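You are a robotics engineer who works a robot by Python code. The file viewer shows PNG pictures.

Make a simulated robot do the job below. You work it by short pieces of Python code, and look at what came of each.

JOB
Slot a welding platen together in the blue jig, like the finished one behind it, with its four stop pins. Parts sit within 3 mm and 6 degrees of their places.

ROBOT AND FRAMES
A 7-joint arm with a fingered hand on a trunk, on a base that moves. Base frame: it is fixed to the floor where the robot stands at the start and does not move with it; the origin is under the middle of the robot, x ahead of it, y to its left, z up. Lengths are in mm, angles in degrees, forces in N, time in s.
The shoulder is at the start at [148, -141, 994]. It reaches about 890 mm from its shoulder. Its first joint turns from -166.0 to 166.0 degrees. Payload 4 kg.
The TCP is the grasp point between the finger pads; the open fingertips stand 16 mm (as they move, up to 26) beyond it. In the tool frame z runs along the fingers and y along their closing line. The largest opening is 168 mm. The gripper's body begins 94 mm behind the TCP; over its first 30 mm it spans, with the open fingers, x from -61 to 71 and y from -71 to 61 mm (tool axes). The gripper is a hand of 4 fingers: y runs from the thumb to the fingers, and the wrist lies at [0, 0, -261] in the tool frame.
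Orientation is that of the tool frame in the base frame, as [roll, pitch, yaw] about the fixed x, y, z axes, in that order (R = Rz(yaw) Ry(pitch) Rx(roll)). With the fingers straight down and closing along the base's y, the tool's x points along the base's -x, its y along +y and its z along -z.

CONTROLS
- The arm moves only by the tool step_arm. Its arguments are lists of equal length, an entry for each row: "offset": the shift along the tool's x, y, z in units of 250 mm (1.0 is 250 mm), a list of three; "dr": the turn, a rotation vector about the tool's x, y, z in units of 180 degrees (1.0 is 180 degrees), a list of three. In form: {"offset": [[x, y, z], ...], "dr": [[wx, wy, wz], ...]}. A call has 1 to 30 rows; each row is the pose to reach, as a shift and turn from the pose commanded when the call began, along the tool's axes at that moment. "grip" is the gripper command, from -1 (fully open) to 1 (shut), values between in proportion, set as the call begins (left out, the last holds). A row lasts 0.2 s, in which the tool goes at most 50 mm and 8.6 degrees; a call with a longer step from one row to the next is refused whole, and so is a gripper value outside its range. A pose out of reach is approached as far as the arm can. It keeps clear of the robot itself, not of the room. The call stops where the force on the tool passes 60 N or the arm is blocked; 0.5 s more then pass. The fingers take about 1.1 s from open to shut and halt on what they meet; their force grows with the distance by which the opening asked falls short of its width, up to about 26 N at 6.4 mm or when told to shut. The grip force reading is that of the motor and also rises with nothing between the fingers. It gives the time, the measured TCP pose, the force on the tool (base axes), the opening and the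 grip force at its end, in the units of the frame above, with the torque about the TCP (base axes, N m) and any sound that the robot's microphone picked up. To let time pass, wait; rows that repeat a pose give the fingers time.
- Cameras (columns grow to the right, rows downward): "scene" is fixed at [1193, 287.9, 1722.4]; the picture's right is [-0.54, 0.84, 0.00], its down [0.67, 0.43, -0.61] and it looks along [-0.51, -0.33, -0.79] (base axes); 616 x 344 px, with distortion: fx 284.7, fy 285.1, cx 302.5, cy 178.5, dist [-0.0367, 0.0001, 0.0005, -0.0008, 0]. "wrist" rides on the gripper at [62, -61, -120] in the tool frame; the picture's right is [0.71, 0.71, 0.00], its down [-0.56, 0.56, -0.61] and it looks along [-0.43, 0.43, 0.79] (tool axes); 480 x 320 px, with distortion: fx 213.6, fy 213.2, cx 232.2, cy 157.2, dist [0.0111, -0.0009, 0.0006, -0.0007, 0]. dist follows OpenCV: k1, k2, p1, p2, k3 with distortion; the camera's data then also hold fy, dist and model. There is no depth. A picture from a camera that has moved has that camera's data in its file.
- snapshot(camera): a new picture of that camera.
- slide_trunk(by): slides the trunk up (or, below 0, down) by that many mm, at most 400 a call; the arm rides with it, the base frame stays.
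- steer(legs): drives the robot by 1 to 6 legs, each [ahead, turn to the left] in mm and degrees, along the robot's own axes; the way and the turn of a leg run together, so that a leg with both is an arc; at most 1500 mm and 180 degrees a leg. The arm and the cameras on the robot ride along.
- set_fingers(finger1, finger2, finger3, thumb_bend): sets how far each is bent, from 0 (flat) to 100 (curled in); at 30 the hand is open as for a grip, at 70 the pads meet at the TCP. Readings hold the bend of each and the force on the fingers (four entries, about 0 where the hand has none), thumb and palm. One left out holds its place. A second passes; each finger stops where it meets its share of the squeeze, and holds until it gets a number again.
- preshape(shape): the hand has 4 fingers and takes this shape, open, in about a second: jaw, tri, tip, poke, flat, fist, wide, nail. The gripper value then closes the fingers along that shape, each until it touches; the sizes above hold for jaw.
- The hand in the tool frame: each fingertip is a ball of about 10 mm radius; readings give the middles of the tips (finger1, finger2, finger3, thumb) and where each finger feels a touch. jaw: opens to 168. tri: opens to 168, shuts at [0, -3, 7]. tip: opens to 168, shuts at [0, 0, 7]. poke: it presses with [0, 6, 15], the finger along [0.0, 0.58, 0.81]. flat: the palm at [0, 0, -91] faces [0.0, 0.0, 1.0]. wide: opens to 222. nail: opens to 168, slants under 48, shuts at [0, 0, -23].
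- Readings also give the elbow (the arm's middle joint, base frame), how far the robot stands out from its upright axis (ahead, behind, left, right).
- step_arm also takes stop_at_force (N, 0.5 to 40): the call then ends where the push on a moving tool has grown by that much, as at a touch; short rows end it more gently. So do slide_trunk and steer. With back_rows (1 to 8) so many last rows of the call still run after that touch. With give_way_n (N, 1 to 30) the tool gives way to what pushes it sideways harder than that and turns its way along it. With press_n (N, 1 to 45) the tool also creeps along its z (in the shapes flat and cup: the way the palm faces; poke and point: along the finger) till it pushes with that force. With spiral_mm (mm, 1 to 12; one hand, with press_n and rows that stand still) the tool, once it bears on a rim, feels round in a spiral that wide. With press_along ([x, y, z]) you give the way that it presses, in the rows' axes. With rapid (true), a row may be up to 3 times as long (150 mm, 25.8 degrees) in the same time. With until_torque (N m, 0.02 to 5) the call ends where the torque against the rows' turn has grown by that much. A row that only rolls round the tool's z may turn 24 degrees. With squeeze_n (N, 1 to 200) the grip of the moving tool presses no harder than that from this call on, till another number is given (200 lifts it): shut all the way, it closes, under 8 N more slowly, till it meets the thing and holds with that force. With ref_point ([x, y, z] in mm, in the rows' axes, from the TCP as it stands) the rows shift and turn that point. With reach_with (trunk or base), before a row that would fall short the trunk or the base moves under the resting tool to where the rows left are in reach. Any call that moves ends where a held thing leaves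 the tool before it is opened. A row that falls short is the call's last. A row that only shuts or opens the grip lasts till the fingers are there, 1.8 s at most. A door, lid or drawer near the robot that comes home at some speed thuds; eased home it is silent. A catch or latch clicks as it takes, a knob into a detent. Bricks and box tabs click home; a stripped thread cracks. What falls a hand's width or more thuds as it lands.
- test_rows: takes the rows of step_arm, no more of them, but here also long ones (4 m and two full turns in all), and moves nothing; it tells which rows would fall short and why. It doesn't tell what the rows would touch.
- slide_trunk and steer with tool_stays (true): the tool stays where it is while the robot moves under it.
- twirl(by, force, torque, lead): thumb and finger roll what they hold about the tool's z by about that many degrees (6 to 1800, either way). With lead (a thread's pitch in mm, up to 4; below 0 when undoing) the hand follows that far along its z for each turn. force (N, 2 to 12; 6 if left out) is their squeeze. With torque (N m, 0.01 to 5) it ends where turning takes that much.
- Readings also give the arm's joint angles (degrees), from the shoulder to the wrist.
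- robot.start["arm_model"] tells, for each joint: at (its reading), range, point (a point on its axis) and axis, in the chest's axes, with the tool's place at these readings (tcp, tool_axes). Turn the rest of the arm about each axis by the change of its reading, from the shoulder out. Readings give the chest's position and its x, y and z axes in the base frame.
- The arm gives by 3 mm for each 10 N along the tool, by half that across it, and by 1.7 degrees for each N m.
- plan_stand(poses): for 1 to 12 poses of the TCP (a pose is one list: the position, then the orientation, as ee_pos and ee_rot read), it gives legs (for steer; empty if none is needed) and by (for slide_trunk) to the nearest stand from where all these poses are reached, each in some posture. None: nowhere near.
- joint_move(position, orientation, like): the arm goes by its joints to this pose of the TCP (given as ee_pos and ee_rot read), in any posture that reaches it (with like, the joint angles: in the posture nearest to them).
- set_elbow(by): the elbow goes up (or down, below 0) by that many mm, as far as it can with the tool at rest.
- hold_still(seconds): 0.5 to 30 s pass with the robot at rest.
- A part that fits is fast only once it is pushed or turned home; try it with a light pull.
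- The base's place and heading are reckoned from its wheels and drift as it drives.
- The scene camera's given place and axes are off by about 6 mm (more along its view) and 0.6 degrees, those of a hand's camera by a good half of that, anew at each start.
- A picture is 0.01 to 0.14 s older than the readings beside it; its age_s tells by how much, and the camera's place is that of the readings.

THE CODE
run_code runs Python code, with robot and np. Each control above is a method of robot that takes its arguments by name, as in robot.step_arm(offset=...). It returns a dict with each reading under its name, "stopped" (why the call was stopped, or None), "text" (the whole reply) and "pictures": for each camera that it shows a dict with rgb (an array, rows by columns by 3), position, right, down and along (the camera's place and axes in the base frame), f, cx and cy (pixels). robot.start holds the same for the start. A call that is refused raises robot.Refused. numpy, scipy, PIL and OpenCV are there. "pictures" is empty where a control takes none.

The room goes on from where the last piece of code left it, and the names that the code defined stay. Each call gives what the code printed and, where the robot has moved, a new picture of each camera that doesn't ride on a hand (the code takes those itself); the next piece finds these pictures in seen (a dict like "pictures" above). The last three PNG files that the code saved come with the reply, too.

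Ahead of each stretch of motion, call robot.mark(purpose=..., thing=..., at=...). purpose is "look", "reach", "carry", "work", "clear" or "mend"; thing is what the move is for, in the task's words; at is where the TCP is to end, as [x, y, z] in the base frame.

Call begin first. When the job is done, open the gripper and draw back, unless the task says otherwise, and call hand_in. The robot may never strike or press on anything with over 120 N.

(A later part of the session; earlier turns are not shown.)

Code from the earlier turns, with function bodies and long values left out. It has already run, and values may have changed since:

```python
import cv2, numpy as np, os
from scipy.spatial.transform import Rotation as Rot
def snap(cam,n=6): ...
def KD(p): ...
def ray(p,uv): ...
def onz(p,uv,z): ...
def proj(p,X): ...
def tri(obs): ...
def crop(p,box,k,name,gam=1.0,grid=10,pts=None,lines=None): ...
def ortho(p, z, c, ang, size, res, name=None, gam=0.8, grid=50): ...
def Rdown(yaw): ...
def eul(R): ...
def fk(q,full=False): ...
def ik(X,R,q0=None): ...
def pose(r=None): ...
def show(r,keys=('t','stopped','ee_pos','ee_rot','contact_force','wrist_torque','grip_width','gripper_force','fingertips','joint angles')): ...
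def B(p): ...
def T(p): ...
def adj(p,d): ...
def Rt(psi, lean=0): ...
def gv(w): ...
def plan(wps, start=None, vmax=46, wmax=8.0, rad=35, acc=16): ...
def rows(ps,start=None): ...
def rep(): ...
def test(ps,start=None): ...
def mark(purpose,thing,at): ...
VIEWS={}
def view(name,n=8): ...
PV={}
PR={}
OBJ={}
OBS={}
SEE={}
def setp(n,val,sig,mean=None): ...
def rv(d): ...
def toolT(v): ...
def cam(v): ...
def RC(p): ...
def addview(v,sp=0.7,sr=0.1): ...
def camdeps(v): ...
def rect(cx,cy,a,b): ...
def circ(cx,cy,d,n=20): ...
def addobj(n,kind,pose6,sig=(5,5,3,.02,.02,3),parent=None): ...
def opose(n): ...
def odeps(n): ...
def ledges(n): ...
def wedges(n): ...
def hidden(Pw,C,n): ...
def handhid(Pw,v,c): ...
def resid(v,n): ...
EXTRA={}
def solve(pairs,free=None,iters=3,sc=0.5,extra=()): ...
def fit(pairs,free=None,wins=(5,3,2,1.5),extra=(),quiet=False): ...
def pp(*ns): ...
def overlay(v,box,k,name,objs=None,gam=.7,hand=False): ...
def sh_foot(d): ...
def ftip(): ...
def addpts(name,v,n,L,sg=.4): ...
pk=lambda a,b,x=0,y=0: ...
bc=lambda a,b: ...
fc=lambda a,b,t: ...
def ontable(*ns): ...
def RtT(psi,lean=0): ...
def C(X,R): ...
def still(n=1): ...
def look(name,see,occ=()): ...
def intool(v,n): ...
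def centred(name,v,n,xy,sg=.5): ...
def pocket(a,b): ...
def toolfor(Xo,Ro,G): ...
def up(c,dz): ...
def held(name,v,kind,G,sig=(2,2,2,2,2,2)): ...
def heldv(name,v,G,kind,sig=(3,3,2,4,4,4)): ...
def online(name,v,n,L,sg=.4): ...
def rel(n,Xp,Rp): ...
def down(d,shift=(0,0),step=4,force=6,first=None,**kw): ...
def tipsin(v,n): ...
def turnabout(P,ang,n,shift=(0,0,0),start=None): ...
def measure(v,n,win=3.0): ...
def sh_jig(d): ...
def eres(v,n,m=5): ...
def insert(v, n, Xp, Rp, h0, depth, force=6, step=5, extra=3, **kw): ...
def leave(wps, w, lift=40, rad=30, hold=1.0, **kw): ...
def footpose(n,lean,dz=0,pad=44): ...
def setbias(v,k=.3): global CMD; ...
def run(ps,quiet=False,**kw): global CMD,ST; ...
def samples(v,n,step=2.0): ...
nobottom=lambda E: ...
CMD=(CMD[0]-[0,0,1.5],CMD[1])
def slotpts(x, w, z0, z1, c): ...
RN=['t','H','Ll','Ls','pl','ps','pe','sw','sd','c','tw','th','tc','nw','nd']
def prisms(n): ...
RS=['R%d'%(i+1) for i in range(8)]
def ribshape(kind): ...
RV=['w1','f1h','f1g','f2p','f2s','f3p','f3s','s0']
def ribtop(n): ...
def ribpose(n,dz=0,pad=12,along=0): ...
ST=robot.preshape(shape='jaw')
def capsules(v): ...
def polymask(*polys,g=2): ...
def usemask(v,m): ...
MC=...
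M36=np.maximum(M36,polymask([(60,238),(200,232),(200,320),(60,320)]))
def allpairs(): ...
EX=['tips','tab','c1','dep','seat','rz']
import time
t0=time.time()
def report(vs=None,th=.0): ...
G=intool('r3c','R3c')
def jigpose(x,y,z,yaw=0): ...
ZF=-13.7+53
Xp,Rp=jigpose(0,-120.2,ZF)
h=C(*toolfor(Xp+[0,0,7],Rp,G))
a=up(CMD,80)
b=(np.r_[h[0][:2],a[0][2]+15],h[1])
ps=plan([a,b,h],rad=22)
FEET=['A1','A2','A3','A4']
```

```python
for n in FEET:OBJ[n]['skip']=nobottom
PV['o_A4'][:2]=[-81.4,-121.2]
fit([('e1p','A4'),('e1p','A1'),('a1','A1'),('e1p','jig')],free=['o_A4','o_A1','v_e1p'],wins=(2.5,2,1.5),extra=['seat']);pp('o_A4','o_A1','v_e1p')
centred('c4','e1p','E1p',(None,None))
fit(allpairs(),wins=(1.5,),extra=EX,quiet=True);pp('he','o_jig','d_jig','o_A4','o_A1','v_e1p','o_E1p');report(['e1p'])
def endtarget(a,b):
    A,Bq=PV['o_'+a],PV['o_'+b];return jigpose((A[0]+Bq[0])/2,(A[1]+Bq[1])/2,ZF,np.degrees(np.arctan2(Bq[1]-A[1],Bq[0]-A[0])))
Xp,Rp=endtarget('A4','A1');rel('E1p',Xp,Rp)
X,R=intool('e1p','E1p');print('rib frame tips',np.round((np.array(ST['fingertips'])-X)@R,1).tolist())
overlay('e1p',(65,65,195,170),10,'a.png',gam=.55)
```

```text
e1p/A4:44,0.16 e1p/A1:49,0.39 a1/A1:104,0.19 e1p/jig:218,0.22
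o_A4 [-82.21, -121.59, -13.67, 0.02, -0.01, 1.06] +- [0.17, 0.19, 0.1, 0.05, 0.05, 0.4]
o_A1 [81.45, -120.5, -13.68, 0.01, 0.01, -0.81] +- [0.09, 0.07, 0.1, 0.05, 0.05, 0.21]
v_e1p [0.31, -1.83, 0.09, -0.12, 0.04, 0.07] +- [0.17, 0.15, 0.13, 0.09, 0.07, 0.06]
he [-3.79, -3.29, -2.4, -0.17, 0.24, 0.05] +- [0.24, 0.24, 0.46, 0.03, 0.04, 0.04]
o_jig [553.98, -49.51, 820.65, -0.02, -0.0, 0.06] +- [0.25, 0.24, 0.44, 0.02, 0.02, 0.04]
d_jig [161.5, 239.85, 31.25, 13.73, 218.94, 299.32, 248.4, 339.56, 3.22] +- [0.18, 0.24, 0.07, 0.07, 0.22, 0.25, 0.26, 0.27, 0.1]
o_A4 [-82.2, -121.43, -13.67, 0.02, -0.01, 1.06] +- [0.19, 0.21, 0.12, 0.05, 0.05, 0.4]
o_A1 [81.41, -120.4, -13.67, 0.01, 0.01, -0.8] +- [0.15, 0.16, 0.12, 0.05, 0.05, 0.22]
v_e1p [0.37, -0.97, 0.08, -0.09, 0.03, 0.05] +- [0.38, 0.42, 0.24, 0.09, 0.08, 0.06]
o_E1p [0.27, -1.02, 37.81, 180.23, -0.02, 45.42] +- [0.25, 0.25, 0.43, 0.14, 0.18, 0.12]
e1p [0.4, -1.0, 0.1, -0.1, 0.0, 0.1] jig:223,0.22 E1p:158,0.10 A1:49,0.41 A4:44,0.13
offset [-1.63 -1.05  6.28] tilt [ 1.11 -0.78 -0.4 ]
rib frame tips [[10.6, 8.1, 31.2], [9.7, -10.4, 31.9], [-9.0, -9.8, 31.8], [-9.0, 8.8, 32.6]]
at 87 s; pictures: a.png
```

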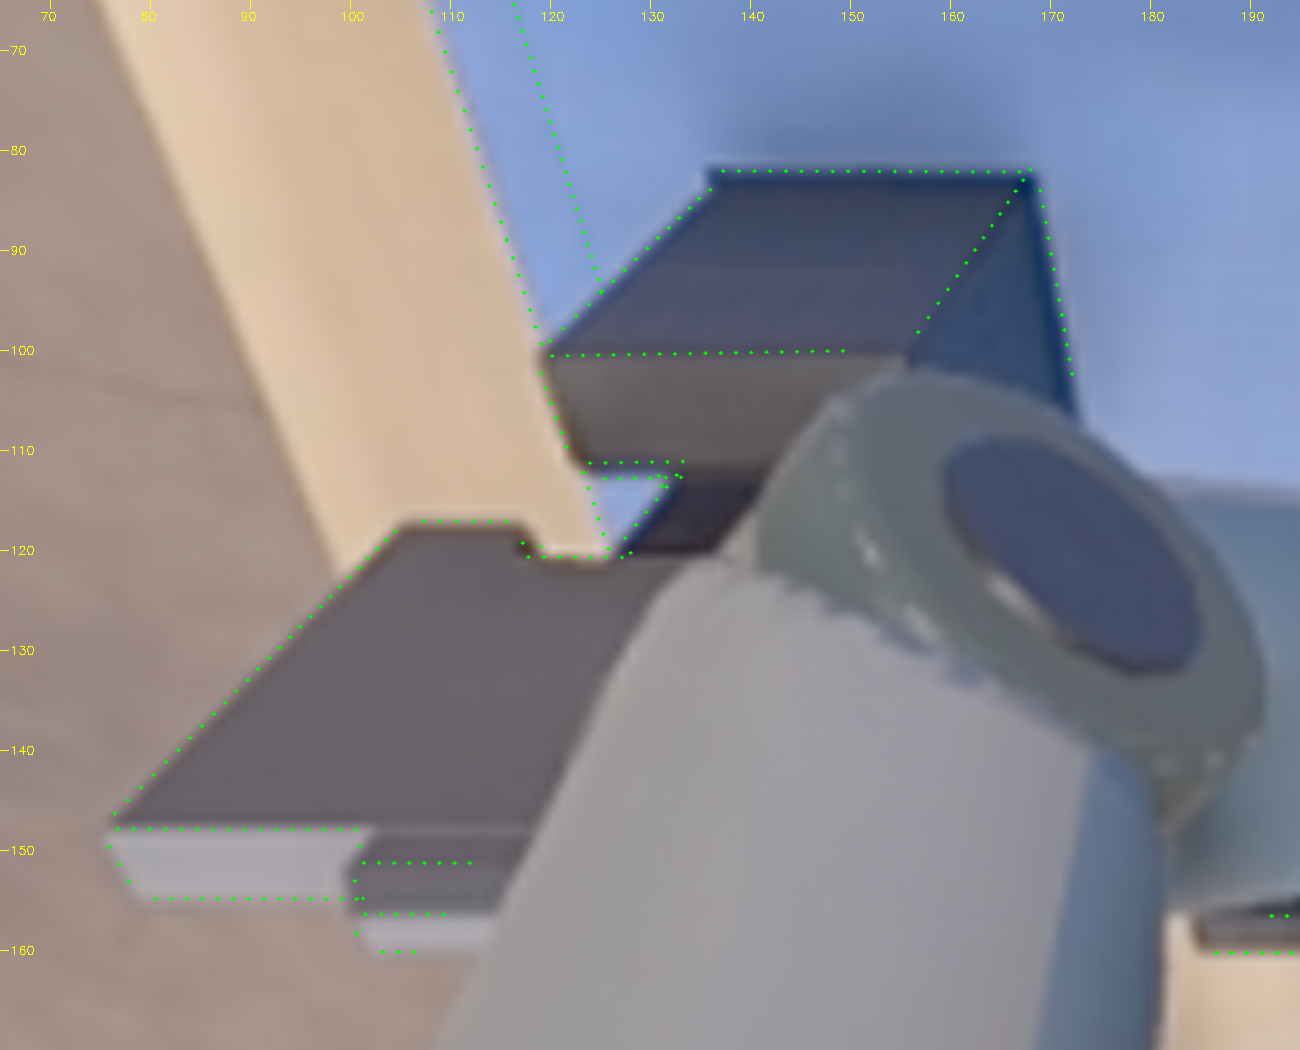

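```python
for n,(a,b) in dict(F1s=(1,-1),F3s=(1,1),F4s=(-1,-1),F4t=(-1,-1),F2s=(-1,1)).items():print(n,end=' ');rel(n,*pocket(a,b))
for n in FEET:PR['o_'+n][1][3:5]=1
fit([('e1p','A4'),('e1p','A1'),('a1','A1'),('e1p','jig'),('r3h','A3'),('r3g','A3')],free=['o_A4','o_A1','o_A3','v_e1p'],wins=(2.5,2,1.5));pp('o_A4','o_A1','o_A3','v_e1p')
eres('e1p','jig');eres('e1p','A1',3);eres('e1p','A4',3)
overlay('e1p',(110,70,185,130),16,'a.png',gam=.5);overlay('e1p',(290,70,365,130),16,'b.png',gam=.5)
```

```text
F1s offset [  0.67   1.66 -11.93] tilt [ 0.38  1.03 -0.09]
F3s offset [ -0.3    0.72 -11.7 ] tilt [ 0.08  0.02 -0.05]
F4s offset [-1.74 -1.01  1.87] tilt [-0.22  1.08 -0.14]
F4t offset [  0.2   -0.17 -11.66] tilt [-0.28 -0.19  0.04]
F2s offset [  0.6    0.07 -11.31] tilt [ 0.94 -0.15 -0.01]
e1p/A4:46,0.09 e1p/A1:48,0.23 a1/A1:107,0.18 e1p/jig:220,0.18 r3h/A3:92,0.28 r3g/A3:27,0.15
o_A4 [-81.01, -120.27, -11.29, 0.69, -0.3, 0.48] +- [0.37, 0.33, 1.04, 0.47, 0.6, 0.45]
o_A1 [80.57, -119.99, -12.02, 0.26, 0.3, -0.8] +- [0.27, 0.19, 0.4, 0.23, 0.29, 0.21]
o_A3 [80.69, 119.76, -14.27, 0.82, -0.0, 0.07] +- [0.3, 0.35, 0.33, 0.63, 0.53, 0.47]
v_e1p [0.36, -1.16, 0.26, -0.06, 0.04, 0.03] +- [0.17, 0.15, 0.13, 0.09, 0.07, 0.05]
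e1p [[109, -150, 0], [109, 150, 0]] 62 -0.01 3.3
e1p [[-109, 150, 0], [-109, -150, 0]] 47 0.33 -5.9
e1p [[-65, -136, 0], [-65, -104, 0]] 9 0.07 46.2
e1p [[-65, -104, 0], [-96, -104, 0]] 15 -0.05 31.7
e1p [[96, -104, 0], [65, -104, 0]] 15 -0.18 26.8
e1p [[65, -104, 0], [65, -136, 0]] 13 -0.04 45.7
e1p [[124, -170, -14], [124, 170, -14]] 25 -0.07 26.7
e1p [[-124, 170, -14], [-124, -170, -14]] 34 -0.04 27.0
e1p [[-15, 15, 0], [-15, 15, 53]] 10 0.32 -6.3
e1p [[15, 15, 0], [15, 15, 53]] 13 -0.05 -32.6
e1p [[15, 15, 53], [15, 6, 53]] 4 0.04 -84.2
e1p [[15, -3, 33], [15, -3, 51]] 5 -0.22 -53.5
e1p [[-15, 15, 53], [15, 15, 53]] 14 -0.48 2.9
e1p [[-15, 15, 0], [-15, 15, 53]] 13 0.09 51.0
e1p [[-15, 15, 53], [-15, 6, 53]] 4 0.05 71.6
e1p [[-15, -3, 33], [-15, -3, 51]] 4 -0.1 63.9
e1p [[15, 15, 0], [15, 15, 53]] 9 -0.58 4.7
e1p [[-15, 15, 53], [15, 15, 53]] 15 -0.03 12.2
at 87 s; pictures: a.png, b.png
```

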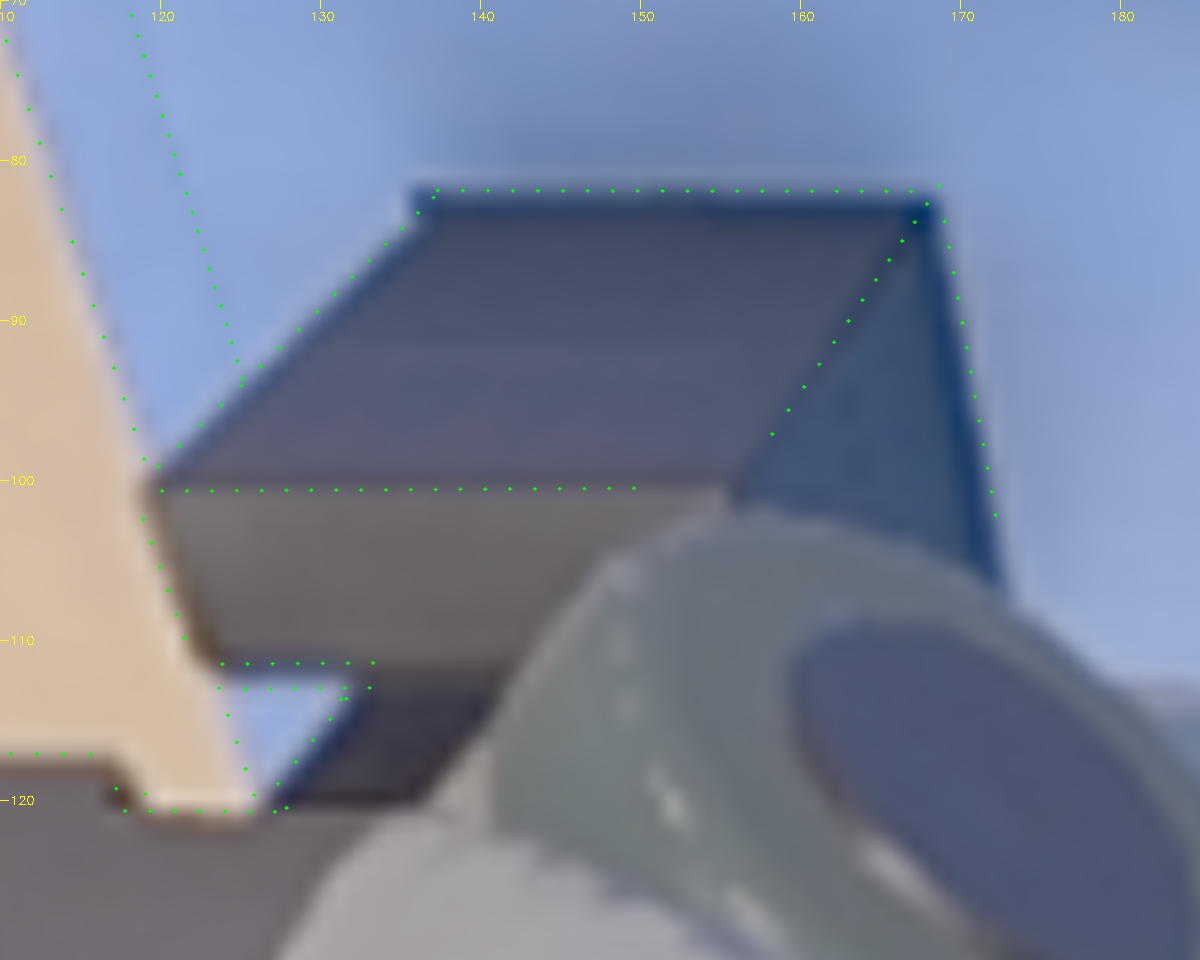

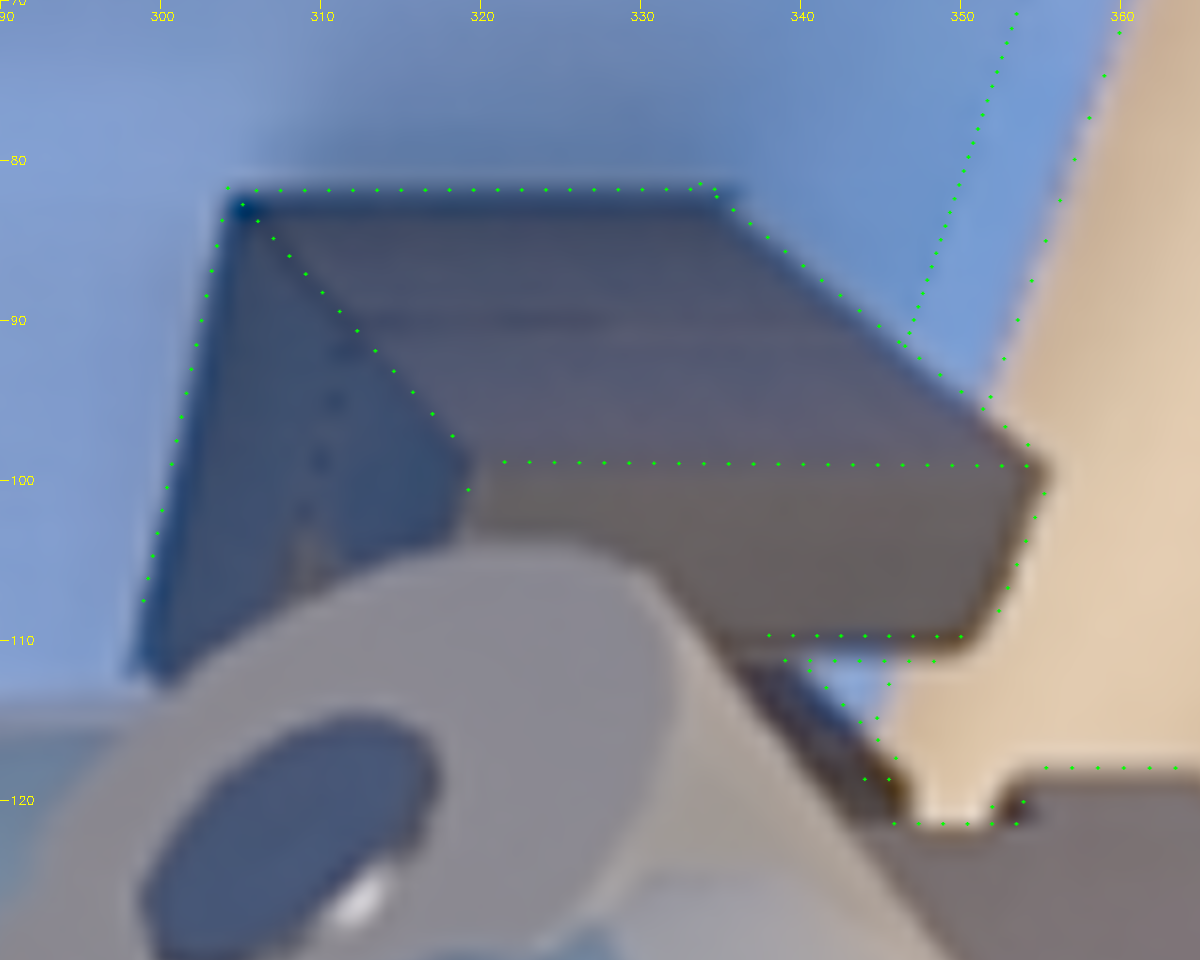

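```python
EXTRA['seat']=(['o_A%d'%i for i in(1,2,3,4)],lambda:np.array([(PV['o_A%d'%i][2]+11.8)/.2 for i in(1,2,3,4)]))
for n in FEET:PR['o_'+n][1][3:5]=.1
fit([('e1p','A4'),('e1p','A1'),('a1','A1'),('e1p','jig')],free=['o_A4','o_A1','o_A2','o_A3','v_e1p'],wins=(2,1.5),extra=['seat']);pp('o_A4','o_A1','v_e1p')
ZF=41.2;ZR=ZF-26.1
Xp,Rp=endtarget('A4','A1');rel('E1p',Xp,Rp)
G=insert('e1p','E1p',Xp,Rp,2,26.1,force=8)
look('e1s',['jig','E1s']+FEET);usemask('e1s',MC);heldv('E1s','e1s',G,'end',(1,1,1,1,1,1))
fit([('e1s',n) for n in['jig']+FEET],free=['v_e1s'],wins=(4,3,2,1.5));fit([('e1s','E1s')],free=['o_E1s'],wins=(2,1.5));pp('v_e1s','o_E1s');rel('E1s',Xp,Rp)
overlay('e1s',(0,0,480,320),3,'a.png')
```

```text
e1p/A4:46,0.11 e1p/A1:48,0.23 a1/A1:108,0.19 e1p/jig:220,0.18
o_A4 [-81.45, -120.92, -11.68, 0.05, -0.02, 0.34] +- [0.19, 0.19, 0.19, 0.1, 0.1, 0.43]
o_A1 [80.73, -120.17, -11.83, 0.03, 0.02, -0.79] +- [0.12, 0.09, 0.18, 0.09, 0.09, 0.21]
v_e1p [0.35, -1.11, 0.24, -0.08, 0.04, 0.01] +- [0.17, 0.15, 0.13, 0.09, 0.07, 0.05]
offset [-1.68 -1.55  4.54] tilt [ 1.12 -0.77 -0.34]
cmd drift [-2.02 -1.75 -0.4 ] [ 0.36  0.09 -0.05]
t 88.7 stop: None | TCP [ 554.9 -169.3  875.1] cmd [ 554.3 -170.8  870.6] dR [-0.2  -0.06  0.02] F [ 0.1 -0.1  3.2] M [ 0.01 -0.01  0.01] w 11.8 gf 13.8 ff [17.0, 15.1, 15.2, 0.1, 13.6, 0.0] q [94.0, -50.0, 44.0, 74.0, 1.0, 62.0, -1.0]
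   ['touch: [[7.8, 3.5, 5.8], [3.4, 9.0, 5.7], [-8.7, -4.3, 5.3], [-4.9, -8.6, 4.8]]', "joints allow a turn about the tool's z of: [180.0, -170.0]"]
seat expected at TCP z 873.6
e1s/jig:383,0.14 e1s/A1:42,0.25 e1s/A4:40,0.11
e1s/E1s:134,0.08
v_e1s [-0.13, -1.42, -0.32, 0.03, 0.03, 0.02] +- [0.13, 0.08, 0.09, 0.08, 0.07, 0.05]
o_E1s [0.52, -1.0, 37.65, -179.45, 0.15, 45.41] +- [0.19, 0.19, 0.1, 0.2, 0.21, 0.15]
offset [ 1.000e-02 -1.900e-01 -2.536e+01] tilt [-0.12 -0.26  0.13]
at 89 s; pictures: scene, a.png
```

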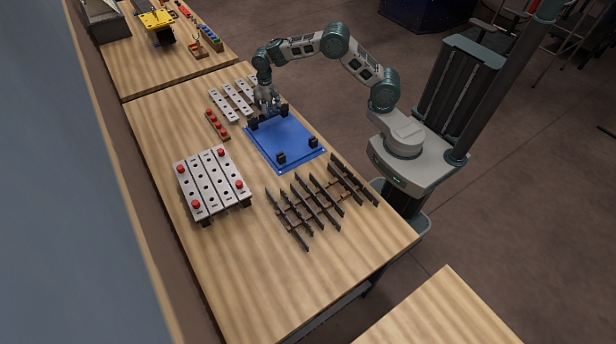

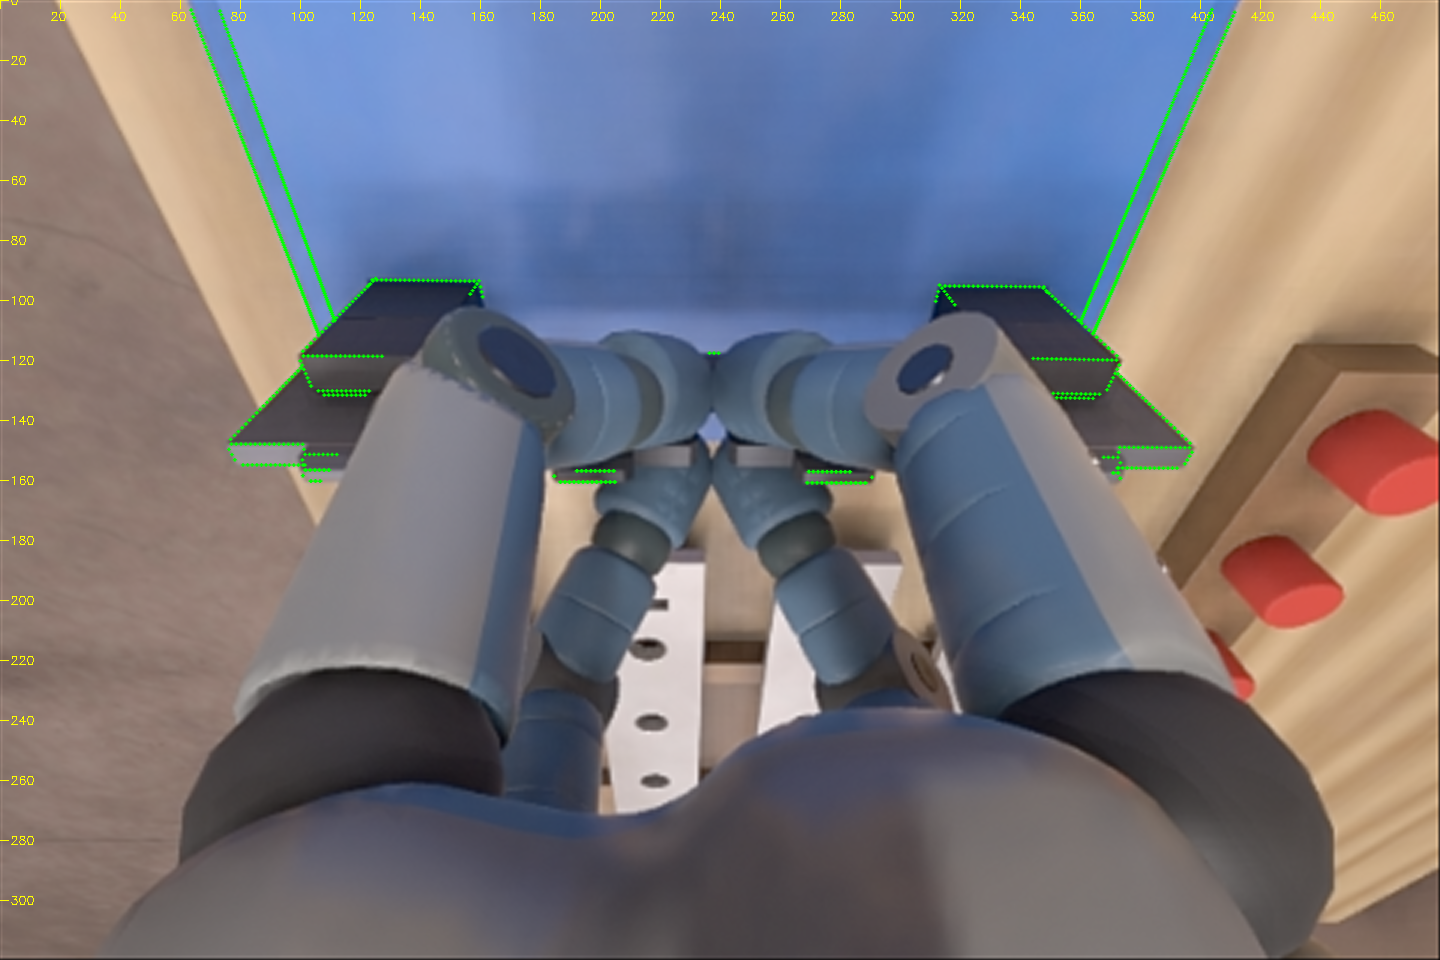

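```python
def unload():
    global CMD
    F=np.array(ST['contact_force']);CMD=(CMD[0]-F*[.15,.15,.3],CMD[1])
def placed(name,kind,src):
    Xj,Rj=opose('jig');X,R=opose(src);x=np.r_[Rj.T@(X-Xj),Rot.from_matrix(Rj.T@R).as_euler('xyz',degrees=True)]
    addobj(name,kind,x,(.7,.7,1,.7,.3,.4),parent='jig');print(name,np.round(x,2))
def rackview(name,mask):
    look(name,list(RS),occ=['comb']);usemask(name,mask)
    fit([(name,n) for n in RS],free=['v_'+name],wins=(5,3,2,1.5),quiet=True)
def goto_rib(n,thing,via=None,lift=45):
    h=ribpose(n,34);z=max(CMD[0][2]+lift,925)
    ps=leave([(np.r_[h[0][:2],z],h[1]),h],36,lift=z-CMD[0][2],rad=25)
    mark('clear',LAST,up(CMD,30)[0]);run(ps[:1],grip=gv(36),quiet=True)
    mark('reach',thing,ribpose(n)[0]);run(ps[1:])
    v=n.lower()+'h';rackview(v,M36);fit([(v,n)],free=['o_'+n],wins=(2,1.5));pp('v_'+v,'o_'+n);print('in tool',np.round(intool(v,n)[0],1));return v
def grip_rib(n,pad=12,along=0):
    v=n.lower()+'h';setbias(v)
    run(plan([ribpose(n,18,pad,along),ribpose(n,0,pad,along)],rad=8))
    v=n.lower()+'g';rackview(v,M36);G=intool(v,n);print('in tool',np.round(G[0],1));setbias(v,0)
    X,R=opose(n);e=R.T@(toolT(v)[0]-X);print('TCP in rib',np.round(e,1));assert abs(e[0]-along)<2.3 and abs(e[1])<3
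    run(still(),grip=1,squeeze_n=14);assert max(ST['finger forces'])<30 and min(np.array(ST['finger forces'])[[0,1,2,4]])>5
    RS.remove(n);v=n.lower()+'c';hn=n+'c';look(v,list(RS)+[hn],occ=['comb']);usemask(v,MC);heldv(hn,v,G,OBJ[n]['kind'],(1,1,1,1,1,1))
    fit([(v,m) for m in RS],free=['v_'+v],wins=(3,2,1.5),quiet=True);fit([(v,hn)],free=['o_'+hn],wins=(3,2,1.5));rel(hn,*opose(n));setbias(v,0)
    return intool(v,hn)
RS.remove('R3');placed('E1','end','E1s');LAST='end rib'
setbias('e1s');unload()
v=goto_rib('R7','end rib');overlay(v,(0,0,480,320),3,'a.png')
```

```text
E1 [-3.5000e-01 -1.2073e+02  1.5840e+01 -1.2000e-01 -2.6000e-01  4.0000e-01]
cmd drift [-0.23 -0.07  3.59] [-0.18 -0.03  0.09]
t 93.7 stop: None | TCP [717.2 313.2 878.4] cmd [716.  310.3 880. ] dR [-0.06  0.19 -0.07] F [-0.2  0.2 -1.1] M [ 0.03 -0.02 -0.01] w 37.8 gf 0.2 ff [0.1, 0.0, 0.0, 0.0, 0.1, 0.0] q [69.0, -86.0, 38.0, 83.0, -0.0, 60.0, -27.0]
   ["joints allow a turn about the tool's z of: [200.0, -140.0]"]
r7h/R7:45,0.14
v_r7h [-0.7, -0.83, -0.48, 0.02, -0.01, -0.0] +- [0.06, 0.09, 0.08, 0.06, 0.06, 0.03]
o_R7 [715.09, 310.4, 809.91, -1.14, -0.03, 90.15] +- [0.85, 0.16, 1.95, 0.44, 0.19, 0.47]
in tool [-0.7 -2.5 68.2]
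at 94 s; pictures: scene, a.png
```

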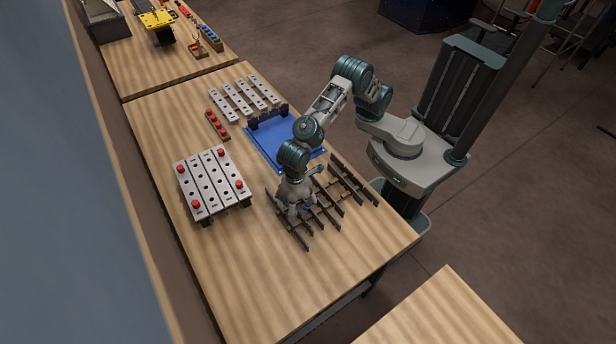

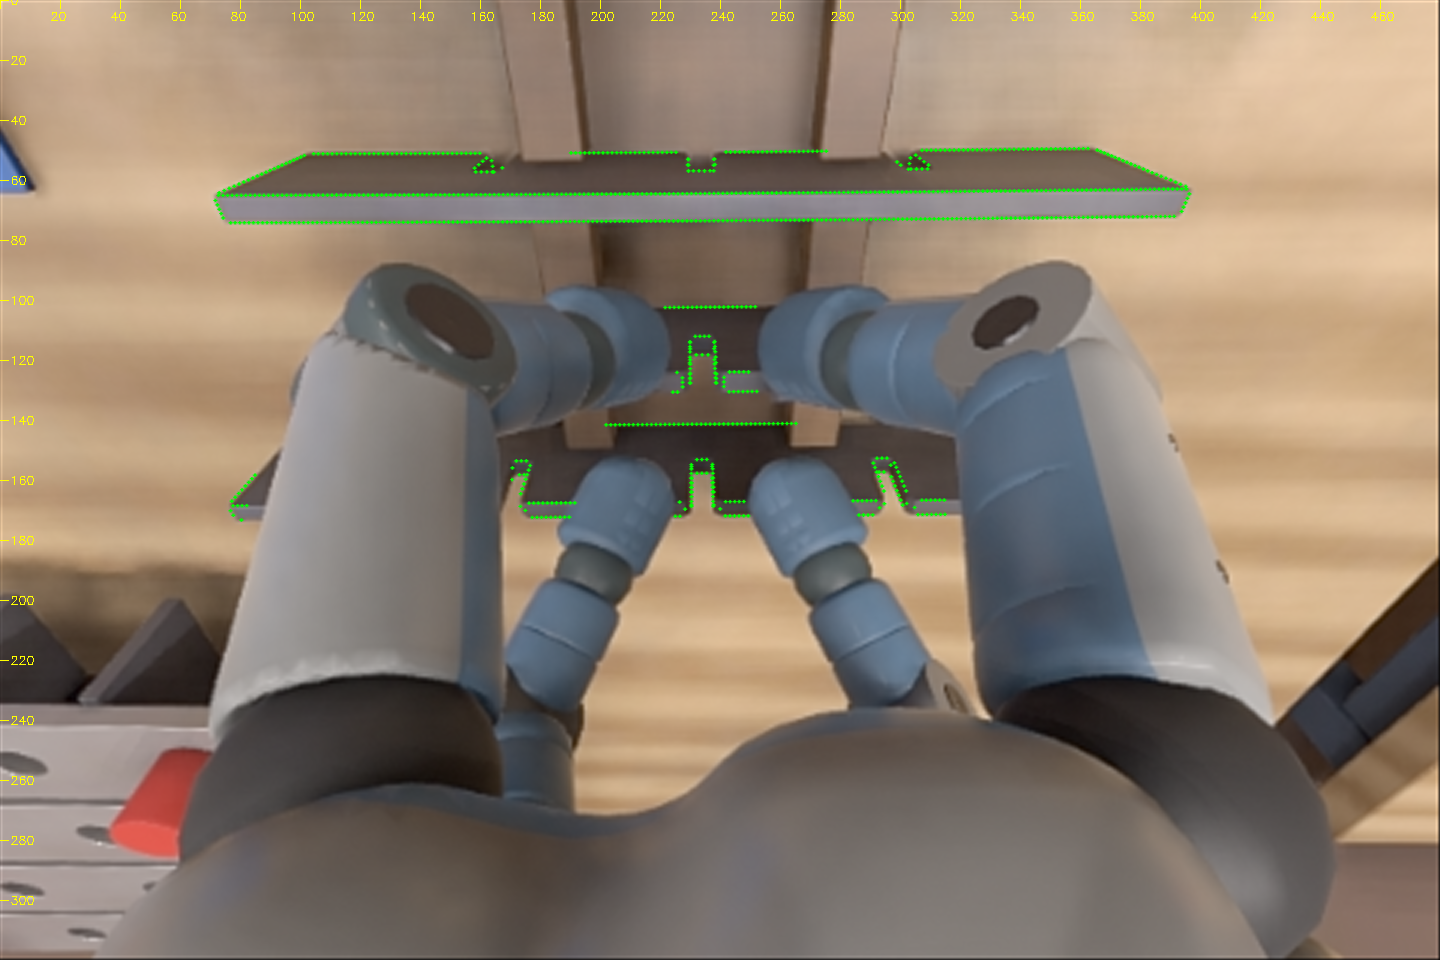

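```python
for n in RS:
    x=PV['o_'+n];x[2]=807.5;x[3:5]=0;setp('o_'+n,x,(1,1.5,.2,.25,.1,.3))
fit([('r7h','R7')],free=['o_R7'],wins=(2,1.5));pp('o_R7')
G=grip_rib('R7')
def carry_rib(G,Xp,Rp,thing,clear=7,seat=33,zmin=0):
    h=C(*toolfor(Xp+[0,0,clear],Rp,G));a=up(CMD,max(80,zmin-CMD[0][2]));b=(np.r_[h[0][:2],max(a[0][2]+10,h[0][2]+30)],h[1])
    ps=plan([a,b,h],rad=22);t=robot.test_rows(**rows(ps))['text'];assert t.startswith('every'),t
    mark('carry',thing,up(h,-seat)[0]);run(ps)
def siteview(v,hn,G,kind,mask=None,wins=(5,3,2,1.5)):
    look(v,['jig',hn]+SITE);usemask(v,MC if mask is None else mask);heldv(hn,v,G,kind,(1,1,1,1,1,1))
    fit([(v,n) for n in['jig']+SITE],free=['v_'+v],wins=wins);fit([(v,hn)],free=['o_'+hn],wins=(3,2,1.5));pp('v_'+v,'o_'+hn)
SITE=FEET+['E1']
setp('o_A3',[80.8,120,-11.8,0,0,0],(.45,.45,5,.1,.1,1));setp('o_A2',[-80.8,120,-11.8,0,0,0],(.45,.45,5,.1,.1,1))
Xp,Rp=endtarget('A2','A3')
carry_rib(G,Xp,Rp,'end rib')
siteview('e2p','E2p',G,'end')
fit([('e2p',n) for n in['jig']+SITE],free=['v_e2p','o_A2','o_A3'],wins=(2,1.5),extra=['seat']);pp('o_A2','o_A3','v_e2p')
Xp,Rp=endtarget('A2','A3');rel('E2p',Xp,Rp)
overlay('e2p',(0,0,480,320),3,'a.png')
```

```text
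r7h/R7:44,0.24
o_R7 [715.96, 310.36, 807.5, -0.24, -0.01, 90.19] +- [0.15, 0.13, 0.2, 0.19, 0.1, 0.28]
cmd drift [ 0.64  2.28 -1.91] [-0.    0.21 -0.14]
t 94.7 stop: None | TCP [716.8 311.9 845.6] cmd [715.8 310.4 846.2] dR [-0.21  0.08 -0.09] F [-0.4 -0.1 -0.9] M [-0.02 -0.01 -0.02] w 37.8 gf 0.0 ff [0.1, 0.0, 0.0, 0.0, 0.0, 0.1] q [70.0, -86.0, 41.0, 85.0, 0.0, 54.0, -28.0]
   ["joints allow a turn about the tool's z of: [200.0, -140.0]"]
in tool [ 0.6  0.2 38.7]
cmd drift [ 0.3  -0.35 -0.02] [-0.29  0.    0.02]
TCP in rib [-0.4 -0.3 38.7]
t 96.2 stop: None | TCP [716.8 311.6 845.6] cmd [716.1 310.  846.2] dR [-0.21 -0.07 -0.09] F [ 0.1  0.8 -0.4] M [-0.01 -0.01  0.01] w 11.3 gf 14.1 ff [2.4, 2.2, 3.4, 0.0, 2.9, 0.0] q [70.0, -86.0, 41.0, 85.0, 0.0, 54.0, -28.0]
   ['mean force: [-0.12, -0.12, 0.07]', 'touch: [[9.0, 6.5, 6.3], [6.1, 10.8, 6.7], [-10.8, -5.4, 6.5], [-5.7, -8.7, 7.0]]', "joints allow a turn about the tool's z of: [200.0, -140.0]"]
Traceback (most recent call last):
  File "code57", line 5, in <module>
    G=grip_rib('R7')
  File "code56", line 22, in grip_rib
    run(still(),grip=1,squeeze_n=14);assert max(ST['finger forces'])<30 and min(np.array(ST['finger forces'])[[0,1,2,4]])>5
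                                            ^^^^^^^^^^^^^^^^^^^^^^^^^^^^^^^^^^^^^^^^^^^^^^^^^^^^^^^^^^^^^^^^^^^^^^^^^^^^^^^
AssertionError
at 96 s; pictures: scene
```

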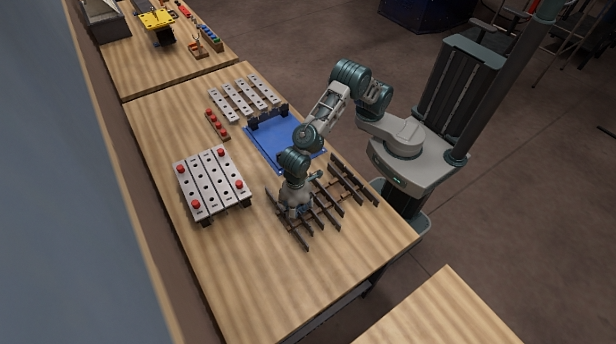

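```python
print(ST['fingertips'],ST['bend'])
ST=robot.hold_still(seconds=.5);rep();print(ST['fingertips'],ST['bend'])
p=view('tmp');crop(p,(165,90,320,200),8,'b.png',gam=.6)
```

```text
[[13.5, -0.3, 6.4], [0.7, 17.5, 7.3], [-16.3, -0.2, 7.0], [-0.6, -13.5, 8.1]] [68.0, 67.0, 67.0, 68.0]
t 96.7 stop: None | TCP [716.4 309.6 844.4] cmd [716.1 310.  846.2] dR [-0.29  0.   -0.09] F [ 0.4 -0.6 -0.4] M [-0.02  0.    0.  ] w 10.5 gf 13.9 ff [13.2, 11.6, 13.4, 0.0, 13.0, 0.0] q [70.0, -86.0, 41.0, 85.0, 0.0, 54.0, -28.0]
   ['mean force: [-0.15, -0.08, -0.06]', 'touch: [[8.6, 3.8, 6.0], [5.4, 9.7, 6.1], [-10.5, -5.1, 5.4], [-3.3, -8.1, 6.1]]']
[[11.8, 0.0, 5.7], [-0.1, 15.7, 5.9], [-14.9, -0.1, 6.0], [0.1, -11.6, 5.9]] [69.0, 68.0, 68.0, 68.0]
at 97 s; pictures: scene, b.png
```

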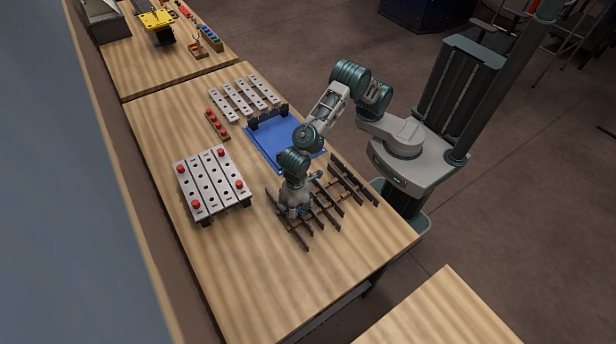

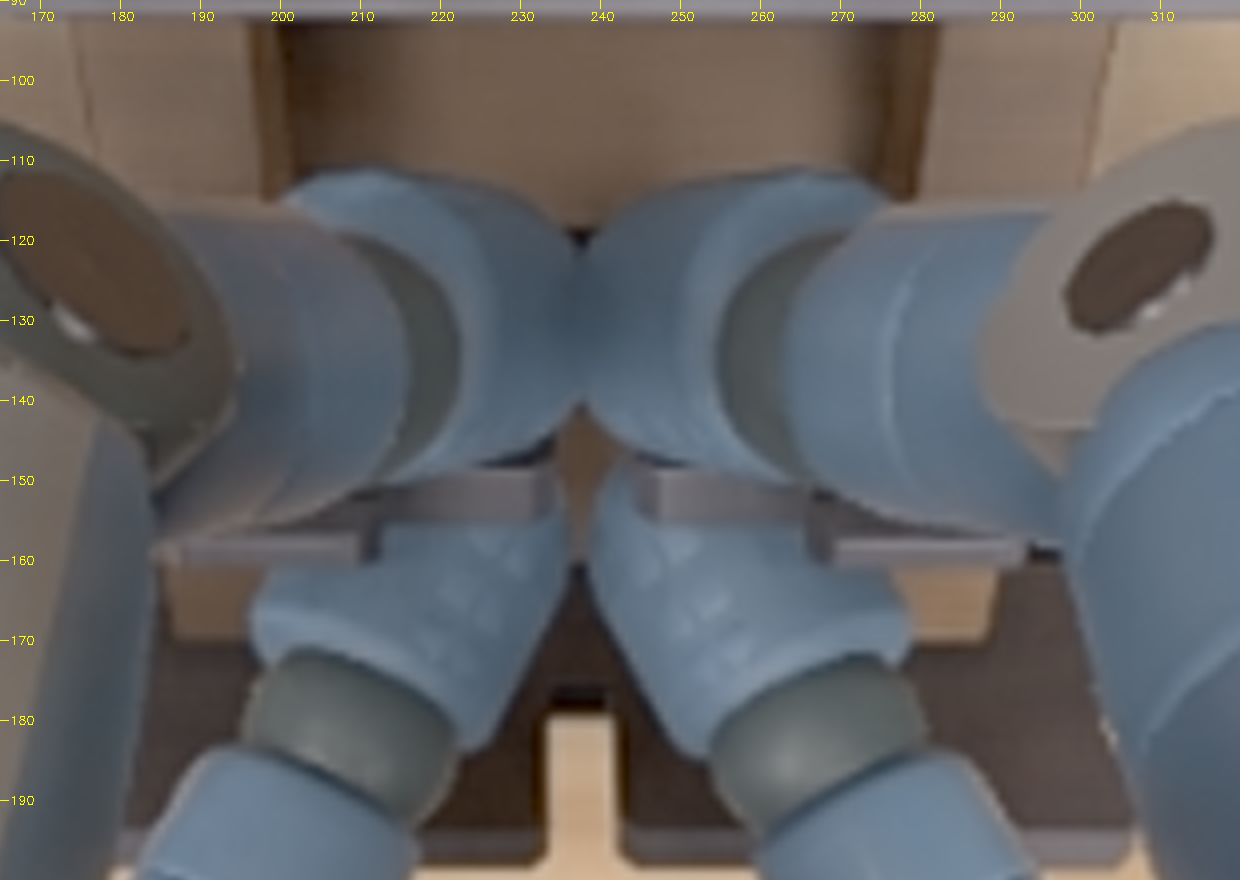

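```python
def ribpose(n,dz=0,pad=12,along=0):
    X,R=opose(n);P=X+R@[along,-1.0,PV['d_rib'][1]-pad+7];return C(P+[0,0,dz],RtT(PV['o_'+n][5]-135))
def after_grip(n,G):
    RS.remove(n);v=n.lower()+'c';hn=n+'c';look(v,list(RS)+[hn],occ=['comb']);usemask(v,MC);heldv(hn,v,G,OBJ[n]['kind'],(1,1,1,1,1,1))
    fit([(v,m) for m in RS],free=['v_'+v],wins=(3,2,1.5),quiet=True);fit([(v,hn)],free=['o_'+hn],wins=(3,2,1.5));rel(hn,*opose(n));setbias(v,0)
    return intool(v,hn)
def grip_rib(n,pad=12,along=0):
    v=n.lower()+'h';setbias(v)
    run(plan([ribpose(n,18,pad,along),ribpose(n,0,pad,along)],rad=8))
    v=n.lower()+'g';rackview(v,M36);G=intool(v,n);print('in tool',np.round(G[0],1));setbias(v,0)
    X,R=opose(n);e=R.T@(toolT(v)[0]-X);print('TCP in rib',np.round(e,1));assert abs(e[0]-along)<2.3 and abs(e[1]+1)<2.5
    run(still(),grip=1,squeeze_n=14)
    if min(np.array(ST['finger forces'])[[0,1,2,4]])<8:run(still())
    print(ST['fingertips']);assert max(ST['finger forces'])<30 and min(np.array(ST['finger forces'])[[0,1,2,4]])>6
    return after_grip(n,G)
G=after_grip('R7',intool('r7g','R7'))
def carry_rib(G,Xp,Rp,thing,clear=7,seat=33,zmin=0):
    h=C(*toolfor(Xp+[0,0,clear],Rp,G));a=up(CMD,max(80,zmin-CMD[0][2]));b=(np.r_[h[0][:2],max(a[0][2]+10,h[0][2]+30)],h[1])
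    ps=plan([a,b,h],rad=22);t=robot.test_rows(**rows(ps))['text'];assert t.startswith('every'),t
    mark('carry',thing,up(h,-seat)[0]);run(ps)
def siteview(v,hn,G,kind,mask=None,wins=(5,3,2,1.5)):
    look(v,['jig',hn]+SITE);usemask(v,MC if mask is None else mask);heldv(hn,v,G,kind,(1,1,1,1,1,1))
    fit([(v,n) for n in['jig']+SITE],free=['v_'+v],wins=wins);fit([(v,hn)],free=['o_'+hn],wins=(3,2,1.5));pp('v_'+v,'o_'+hn)
SITE=FEET+['E1']
setp('o_A3',[80.8,120,-11.8,0,0,0],(.45,.45,5,.1,.1,1));setp('o_A2',[-80.8,120,-11.8,0,0,0],(.45,.45,5,.1,.1,1))
Xp,Rp=endtarget('A2','A3')
carry_rib(G,Xp,Rp,'end rib',clear=8)
siteview('e2p','E2p',G,'end')
fit([('e2p',n) for n in['jig']+SITE],free=['v_e2p','o_A2','o_A3'],wins=(2,1.5),extra=['seat']);pp('o_A2','o_A3','v_e2p')
Xp,Rp=endtarget('A2','A3');rel('E2p',Xp,Rp)
overlay('e2p',(0,0,480,320),3,'a.png')
```

```text
r7c/R7c:147,0.08
offset [ 0.21 -0.05 -0.  ] tilt [ 0.05  0.39 -0.06]
cmd drift [ 0.07 -0.55 -0.48] [-0.31 -0.02  0.01]
t 100.4 stop: None | TCP [552.5  71.7 907.8] cmd [553.   70.6 908. ] dR [ 0.23  0.11 -0.02] F [-0.3 -0.1 -4.8] M [ 0.   -0.01  0.03] w 10.7 gf 13.7 ff [13.4, 12.2, 14.7, 0.0, 14.7, 0.0] q [100.0, -84.0, 19.0, 107.0, -0.0, 55.0, 30.0]
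   ['touch: [[7.3, 4.5, 6.3], [4.5, 10.5, 6.2], [-10.1, -4.2, 5.6], [-4.1, -7.8, 6.2]]', "joints allow a turn about the tool's z of: [140.0, -200.0]"]
e2p/jig:333,0.08 e2p/A2:36,0.63 e2p/A3:41,0.45 e2p/E1:21,0.08
e2p/E2p:153,0.06
v_e2p [0.12, -0.62, -0.74, -0.06, 0.08, -0.05] +- [0.16, 0.09, 0.12, 0.05, 0.07, 0.04]
o_E2p [0.8, 0.65, 38.21, -179.69, 0.13, 45.39] +- [0.13, 0.13, 0.09, 0.12, 0.16, 0.11]
e2p/jig:334,0.06 e2p/A2:36,0.28 e2p/A3:42,0.15 e2p/E1:21,0.07
o_A2 [-81.34, 119.63, -11.73, 0.06, 0.0, 1.11] +- [0.22, 0.19, 0.19, 0.1, 0.1, 0.49]
o_A3 [80.62, 119.65, -11.79, 0.02, -0.01, -0.58] +- [0.21, 0.2, 0.19, 0.1, 0.1, 0.4]
v_e2p [-0.16, -0.67, -0.71, -0.05, 0.0, -0.06] +- [0.19, 0.1, 0.14, 0.05, 0.08, 0.04]
offset [-0.64  0.18  7.  ] tilt [ 0.42  0.37 -0.3 ]
at 100 s; pictures: scene, a.png
```

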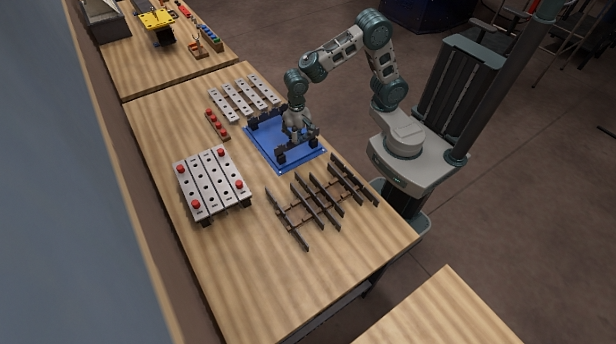

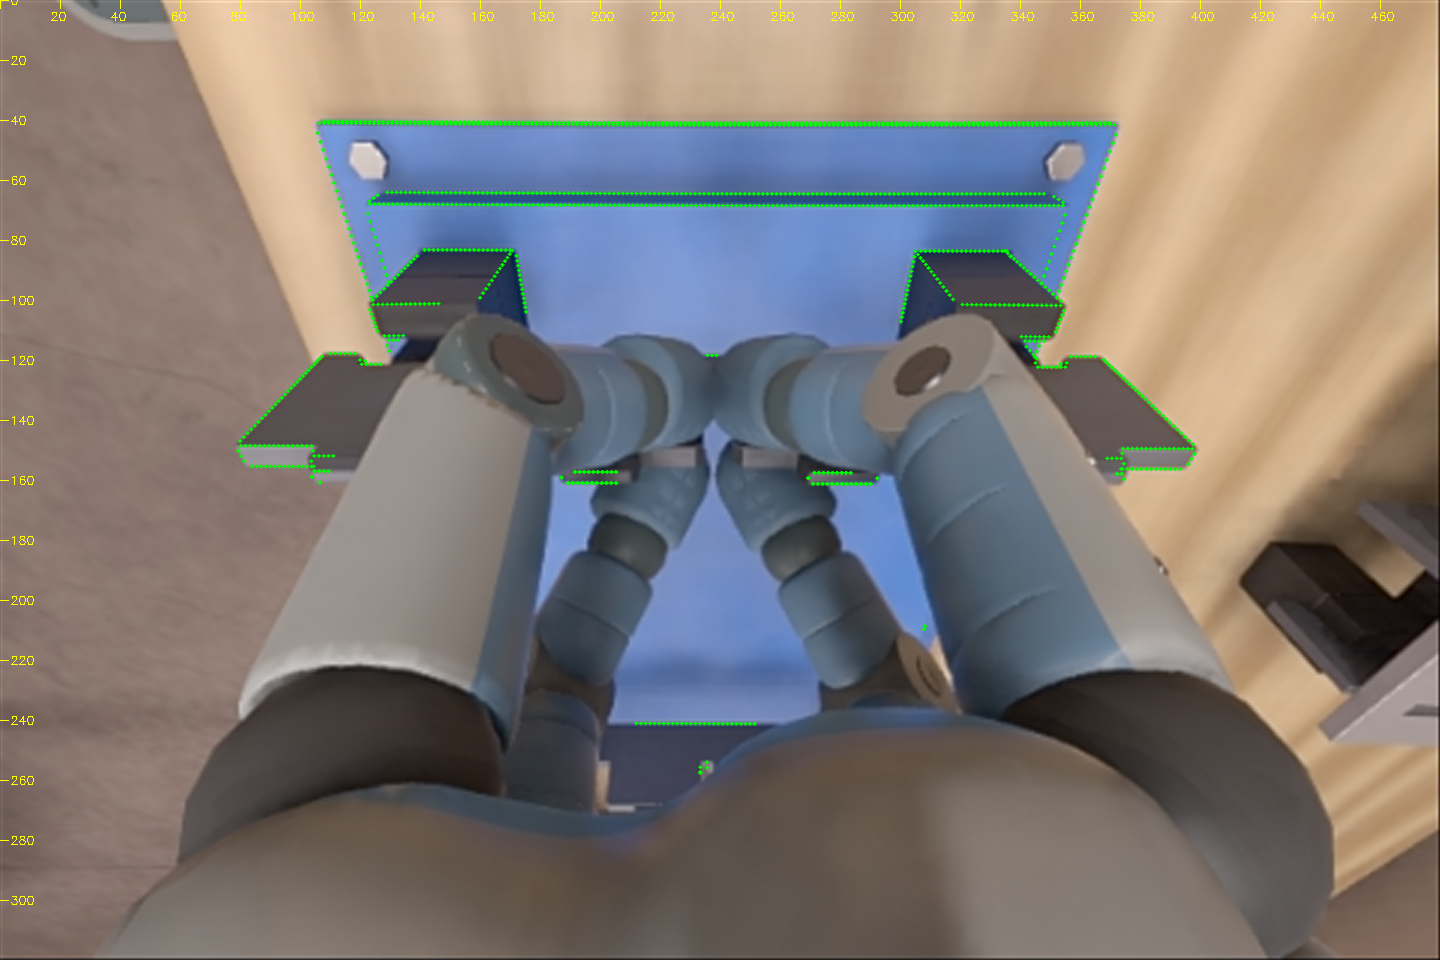

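```python
G=insert('e2p','E2p',Xp,Rp,3,25.4,force=8,step=5)
siteview('e2s','E2s',G,'end');rel('E2s',Xp,Rp)
overlay('e2s',(0,0,480,320),3,'a.png')
```

```text
cmd drift [-0.87 -0.46 -1.02] [ 0.12  0.12 -0.06]
t 102.9 stop: stopped in row 9: the force on the tool changed by as much as was asked; the commanded pose now lies on the row's line, as far along as the tool got | TCP [552.8  71.8 875. ] cmd [552.8  71.8 875. ] dR [ 0.2  -0.12 -0.29] F [-1.5 -0.1 -1.9] M [ 0.    0.02 -0.01] w 10.2 gf 14.1 ff [14.2, 12.9, 15.1, 0.0, 15.0, 0.0] q [104.0, -89.0, 25.0, 106.0, 0.0, 49.0, 30.0]
   ['touch: [[7.7, 3.9, 6.0], [4.9, 10.5, 6.8], [-9.9, -3.4, 6.4], [-3.4, -8.4, 6.1]]', "joints allow a turn about the tool's z of: [140.0, -200.0]", "stopped in row 9: the force on the tool changed by as much as was asked; the commanded pose now lies on the row's line, as far along as the tool got"]
seat expected at TCP z 874.6
e2s/jig:364,0.12 e2s/A2:32,0.08 e2s/A3:37,0.38 e2s/E1:10,0.03
e2s/E2s:128,0.11
v_e2s [0.44, -1.18, 0.04, -0.03, -0.0, 0.01] +- [0.14, 0.06, 0.09, 0.04, 0.07, 0.04]
o_E2s [0.76, 0.64, 38.27, -179.83, -0.07, 45.37] +- [0.18, 0.16, 0.1, 0.2, 0.19, 0.14]
offset [  0.44   0.05 -25.33] tilt [-0.12 -0.03 -0.21]
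at 103 s; pictures: scene, a.png
```

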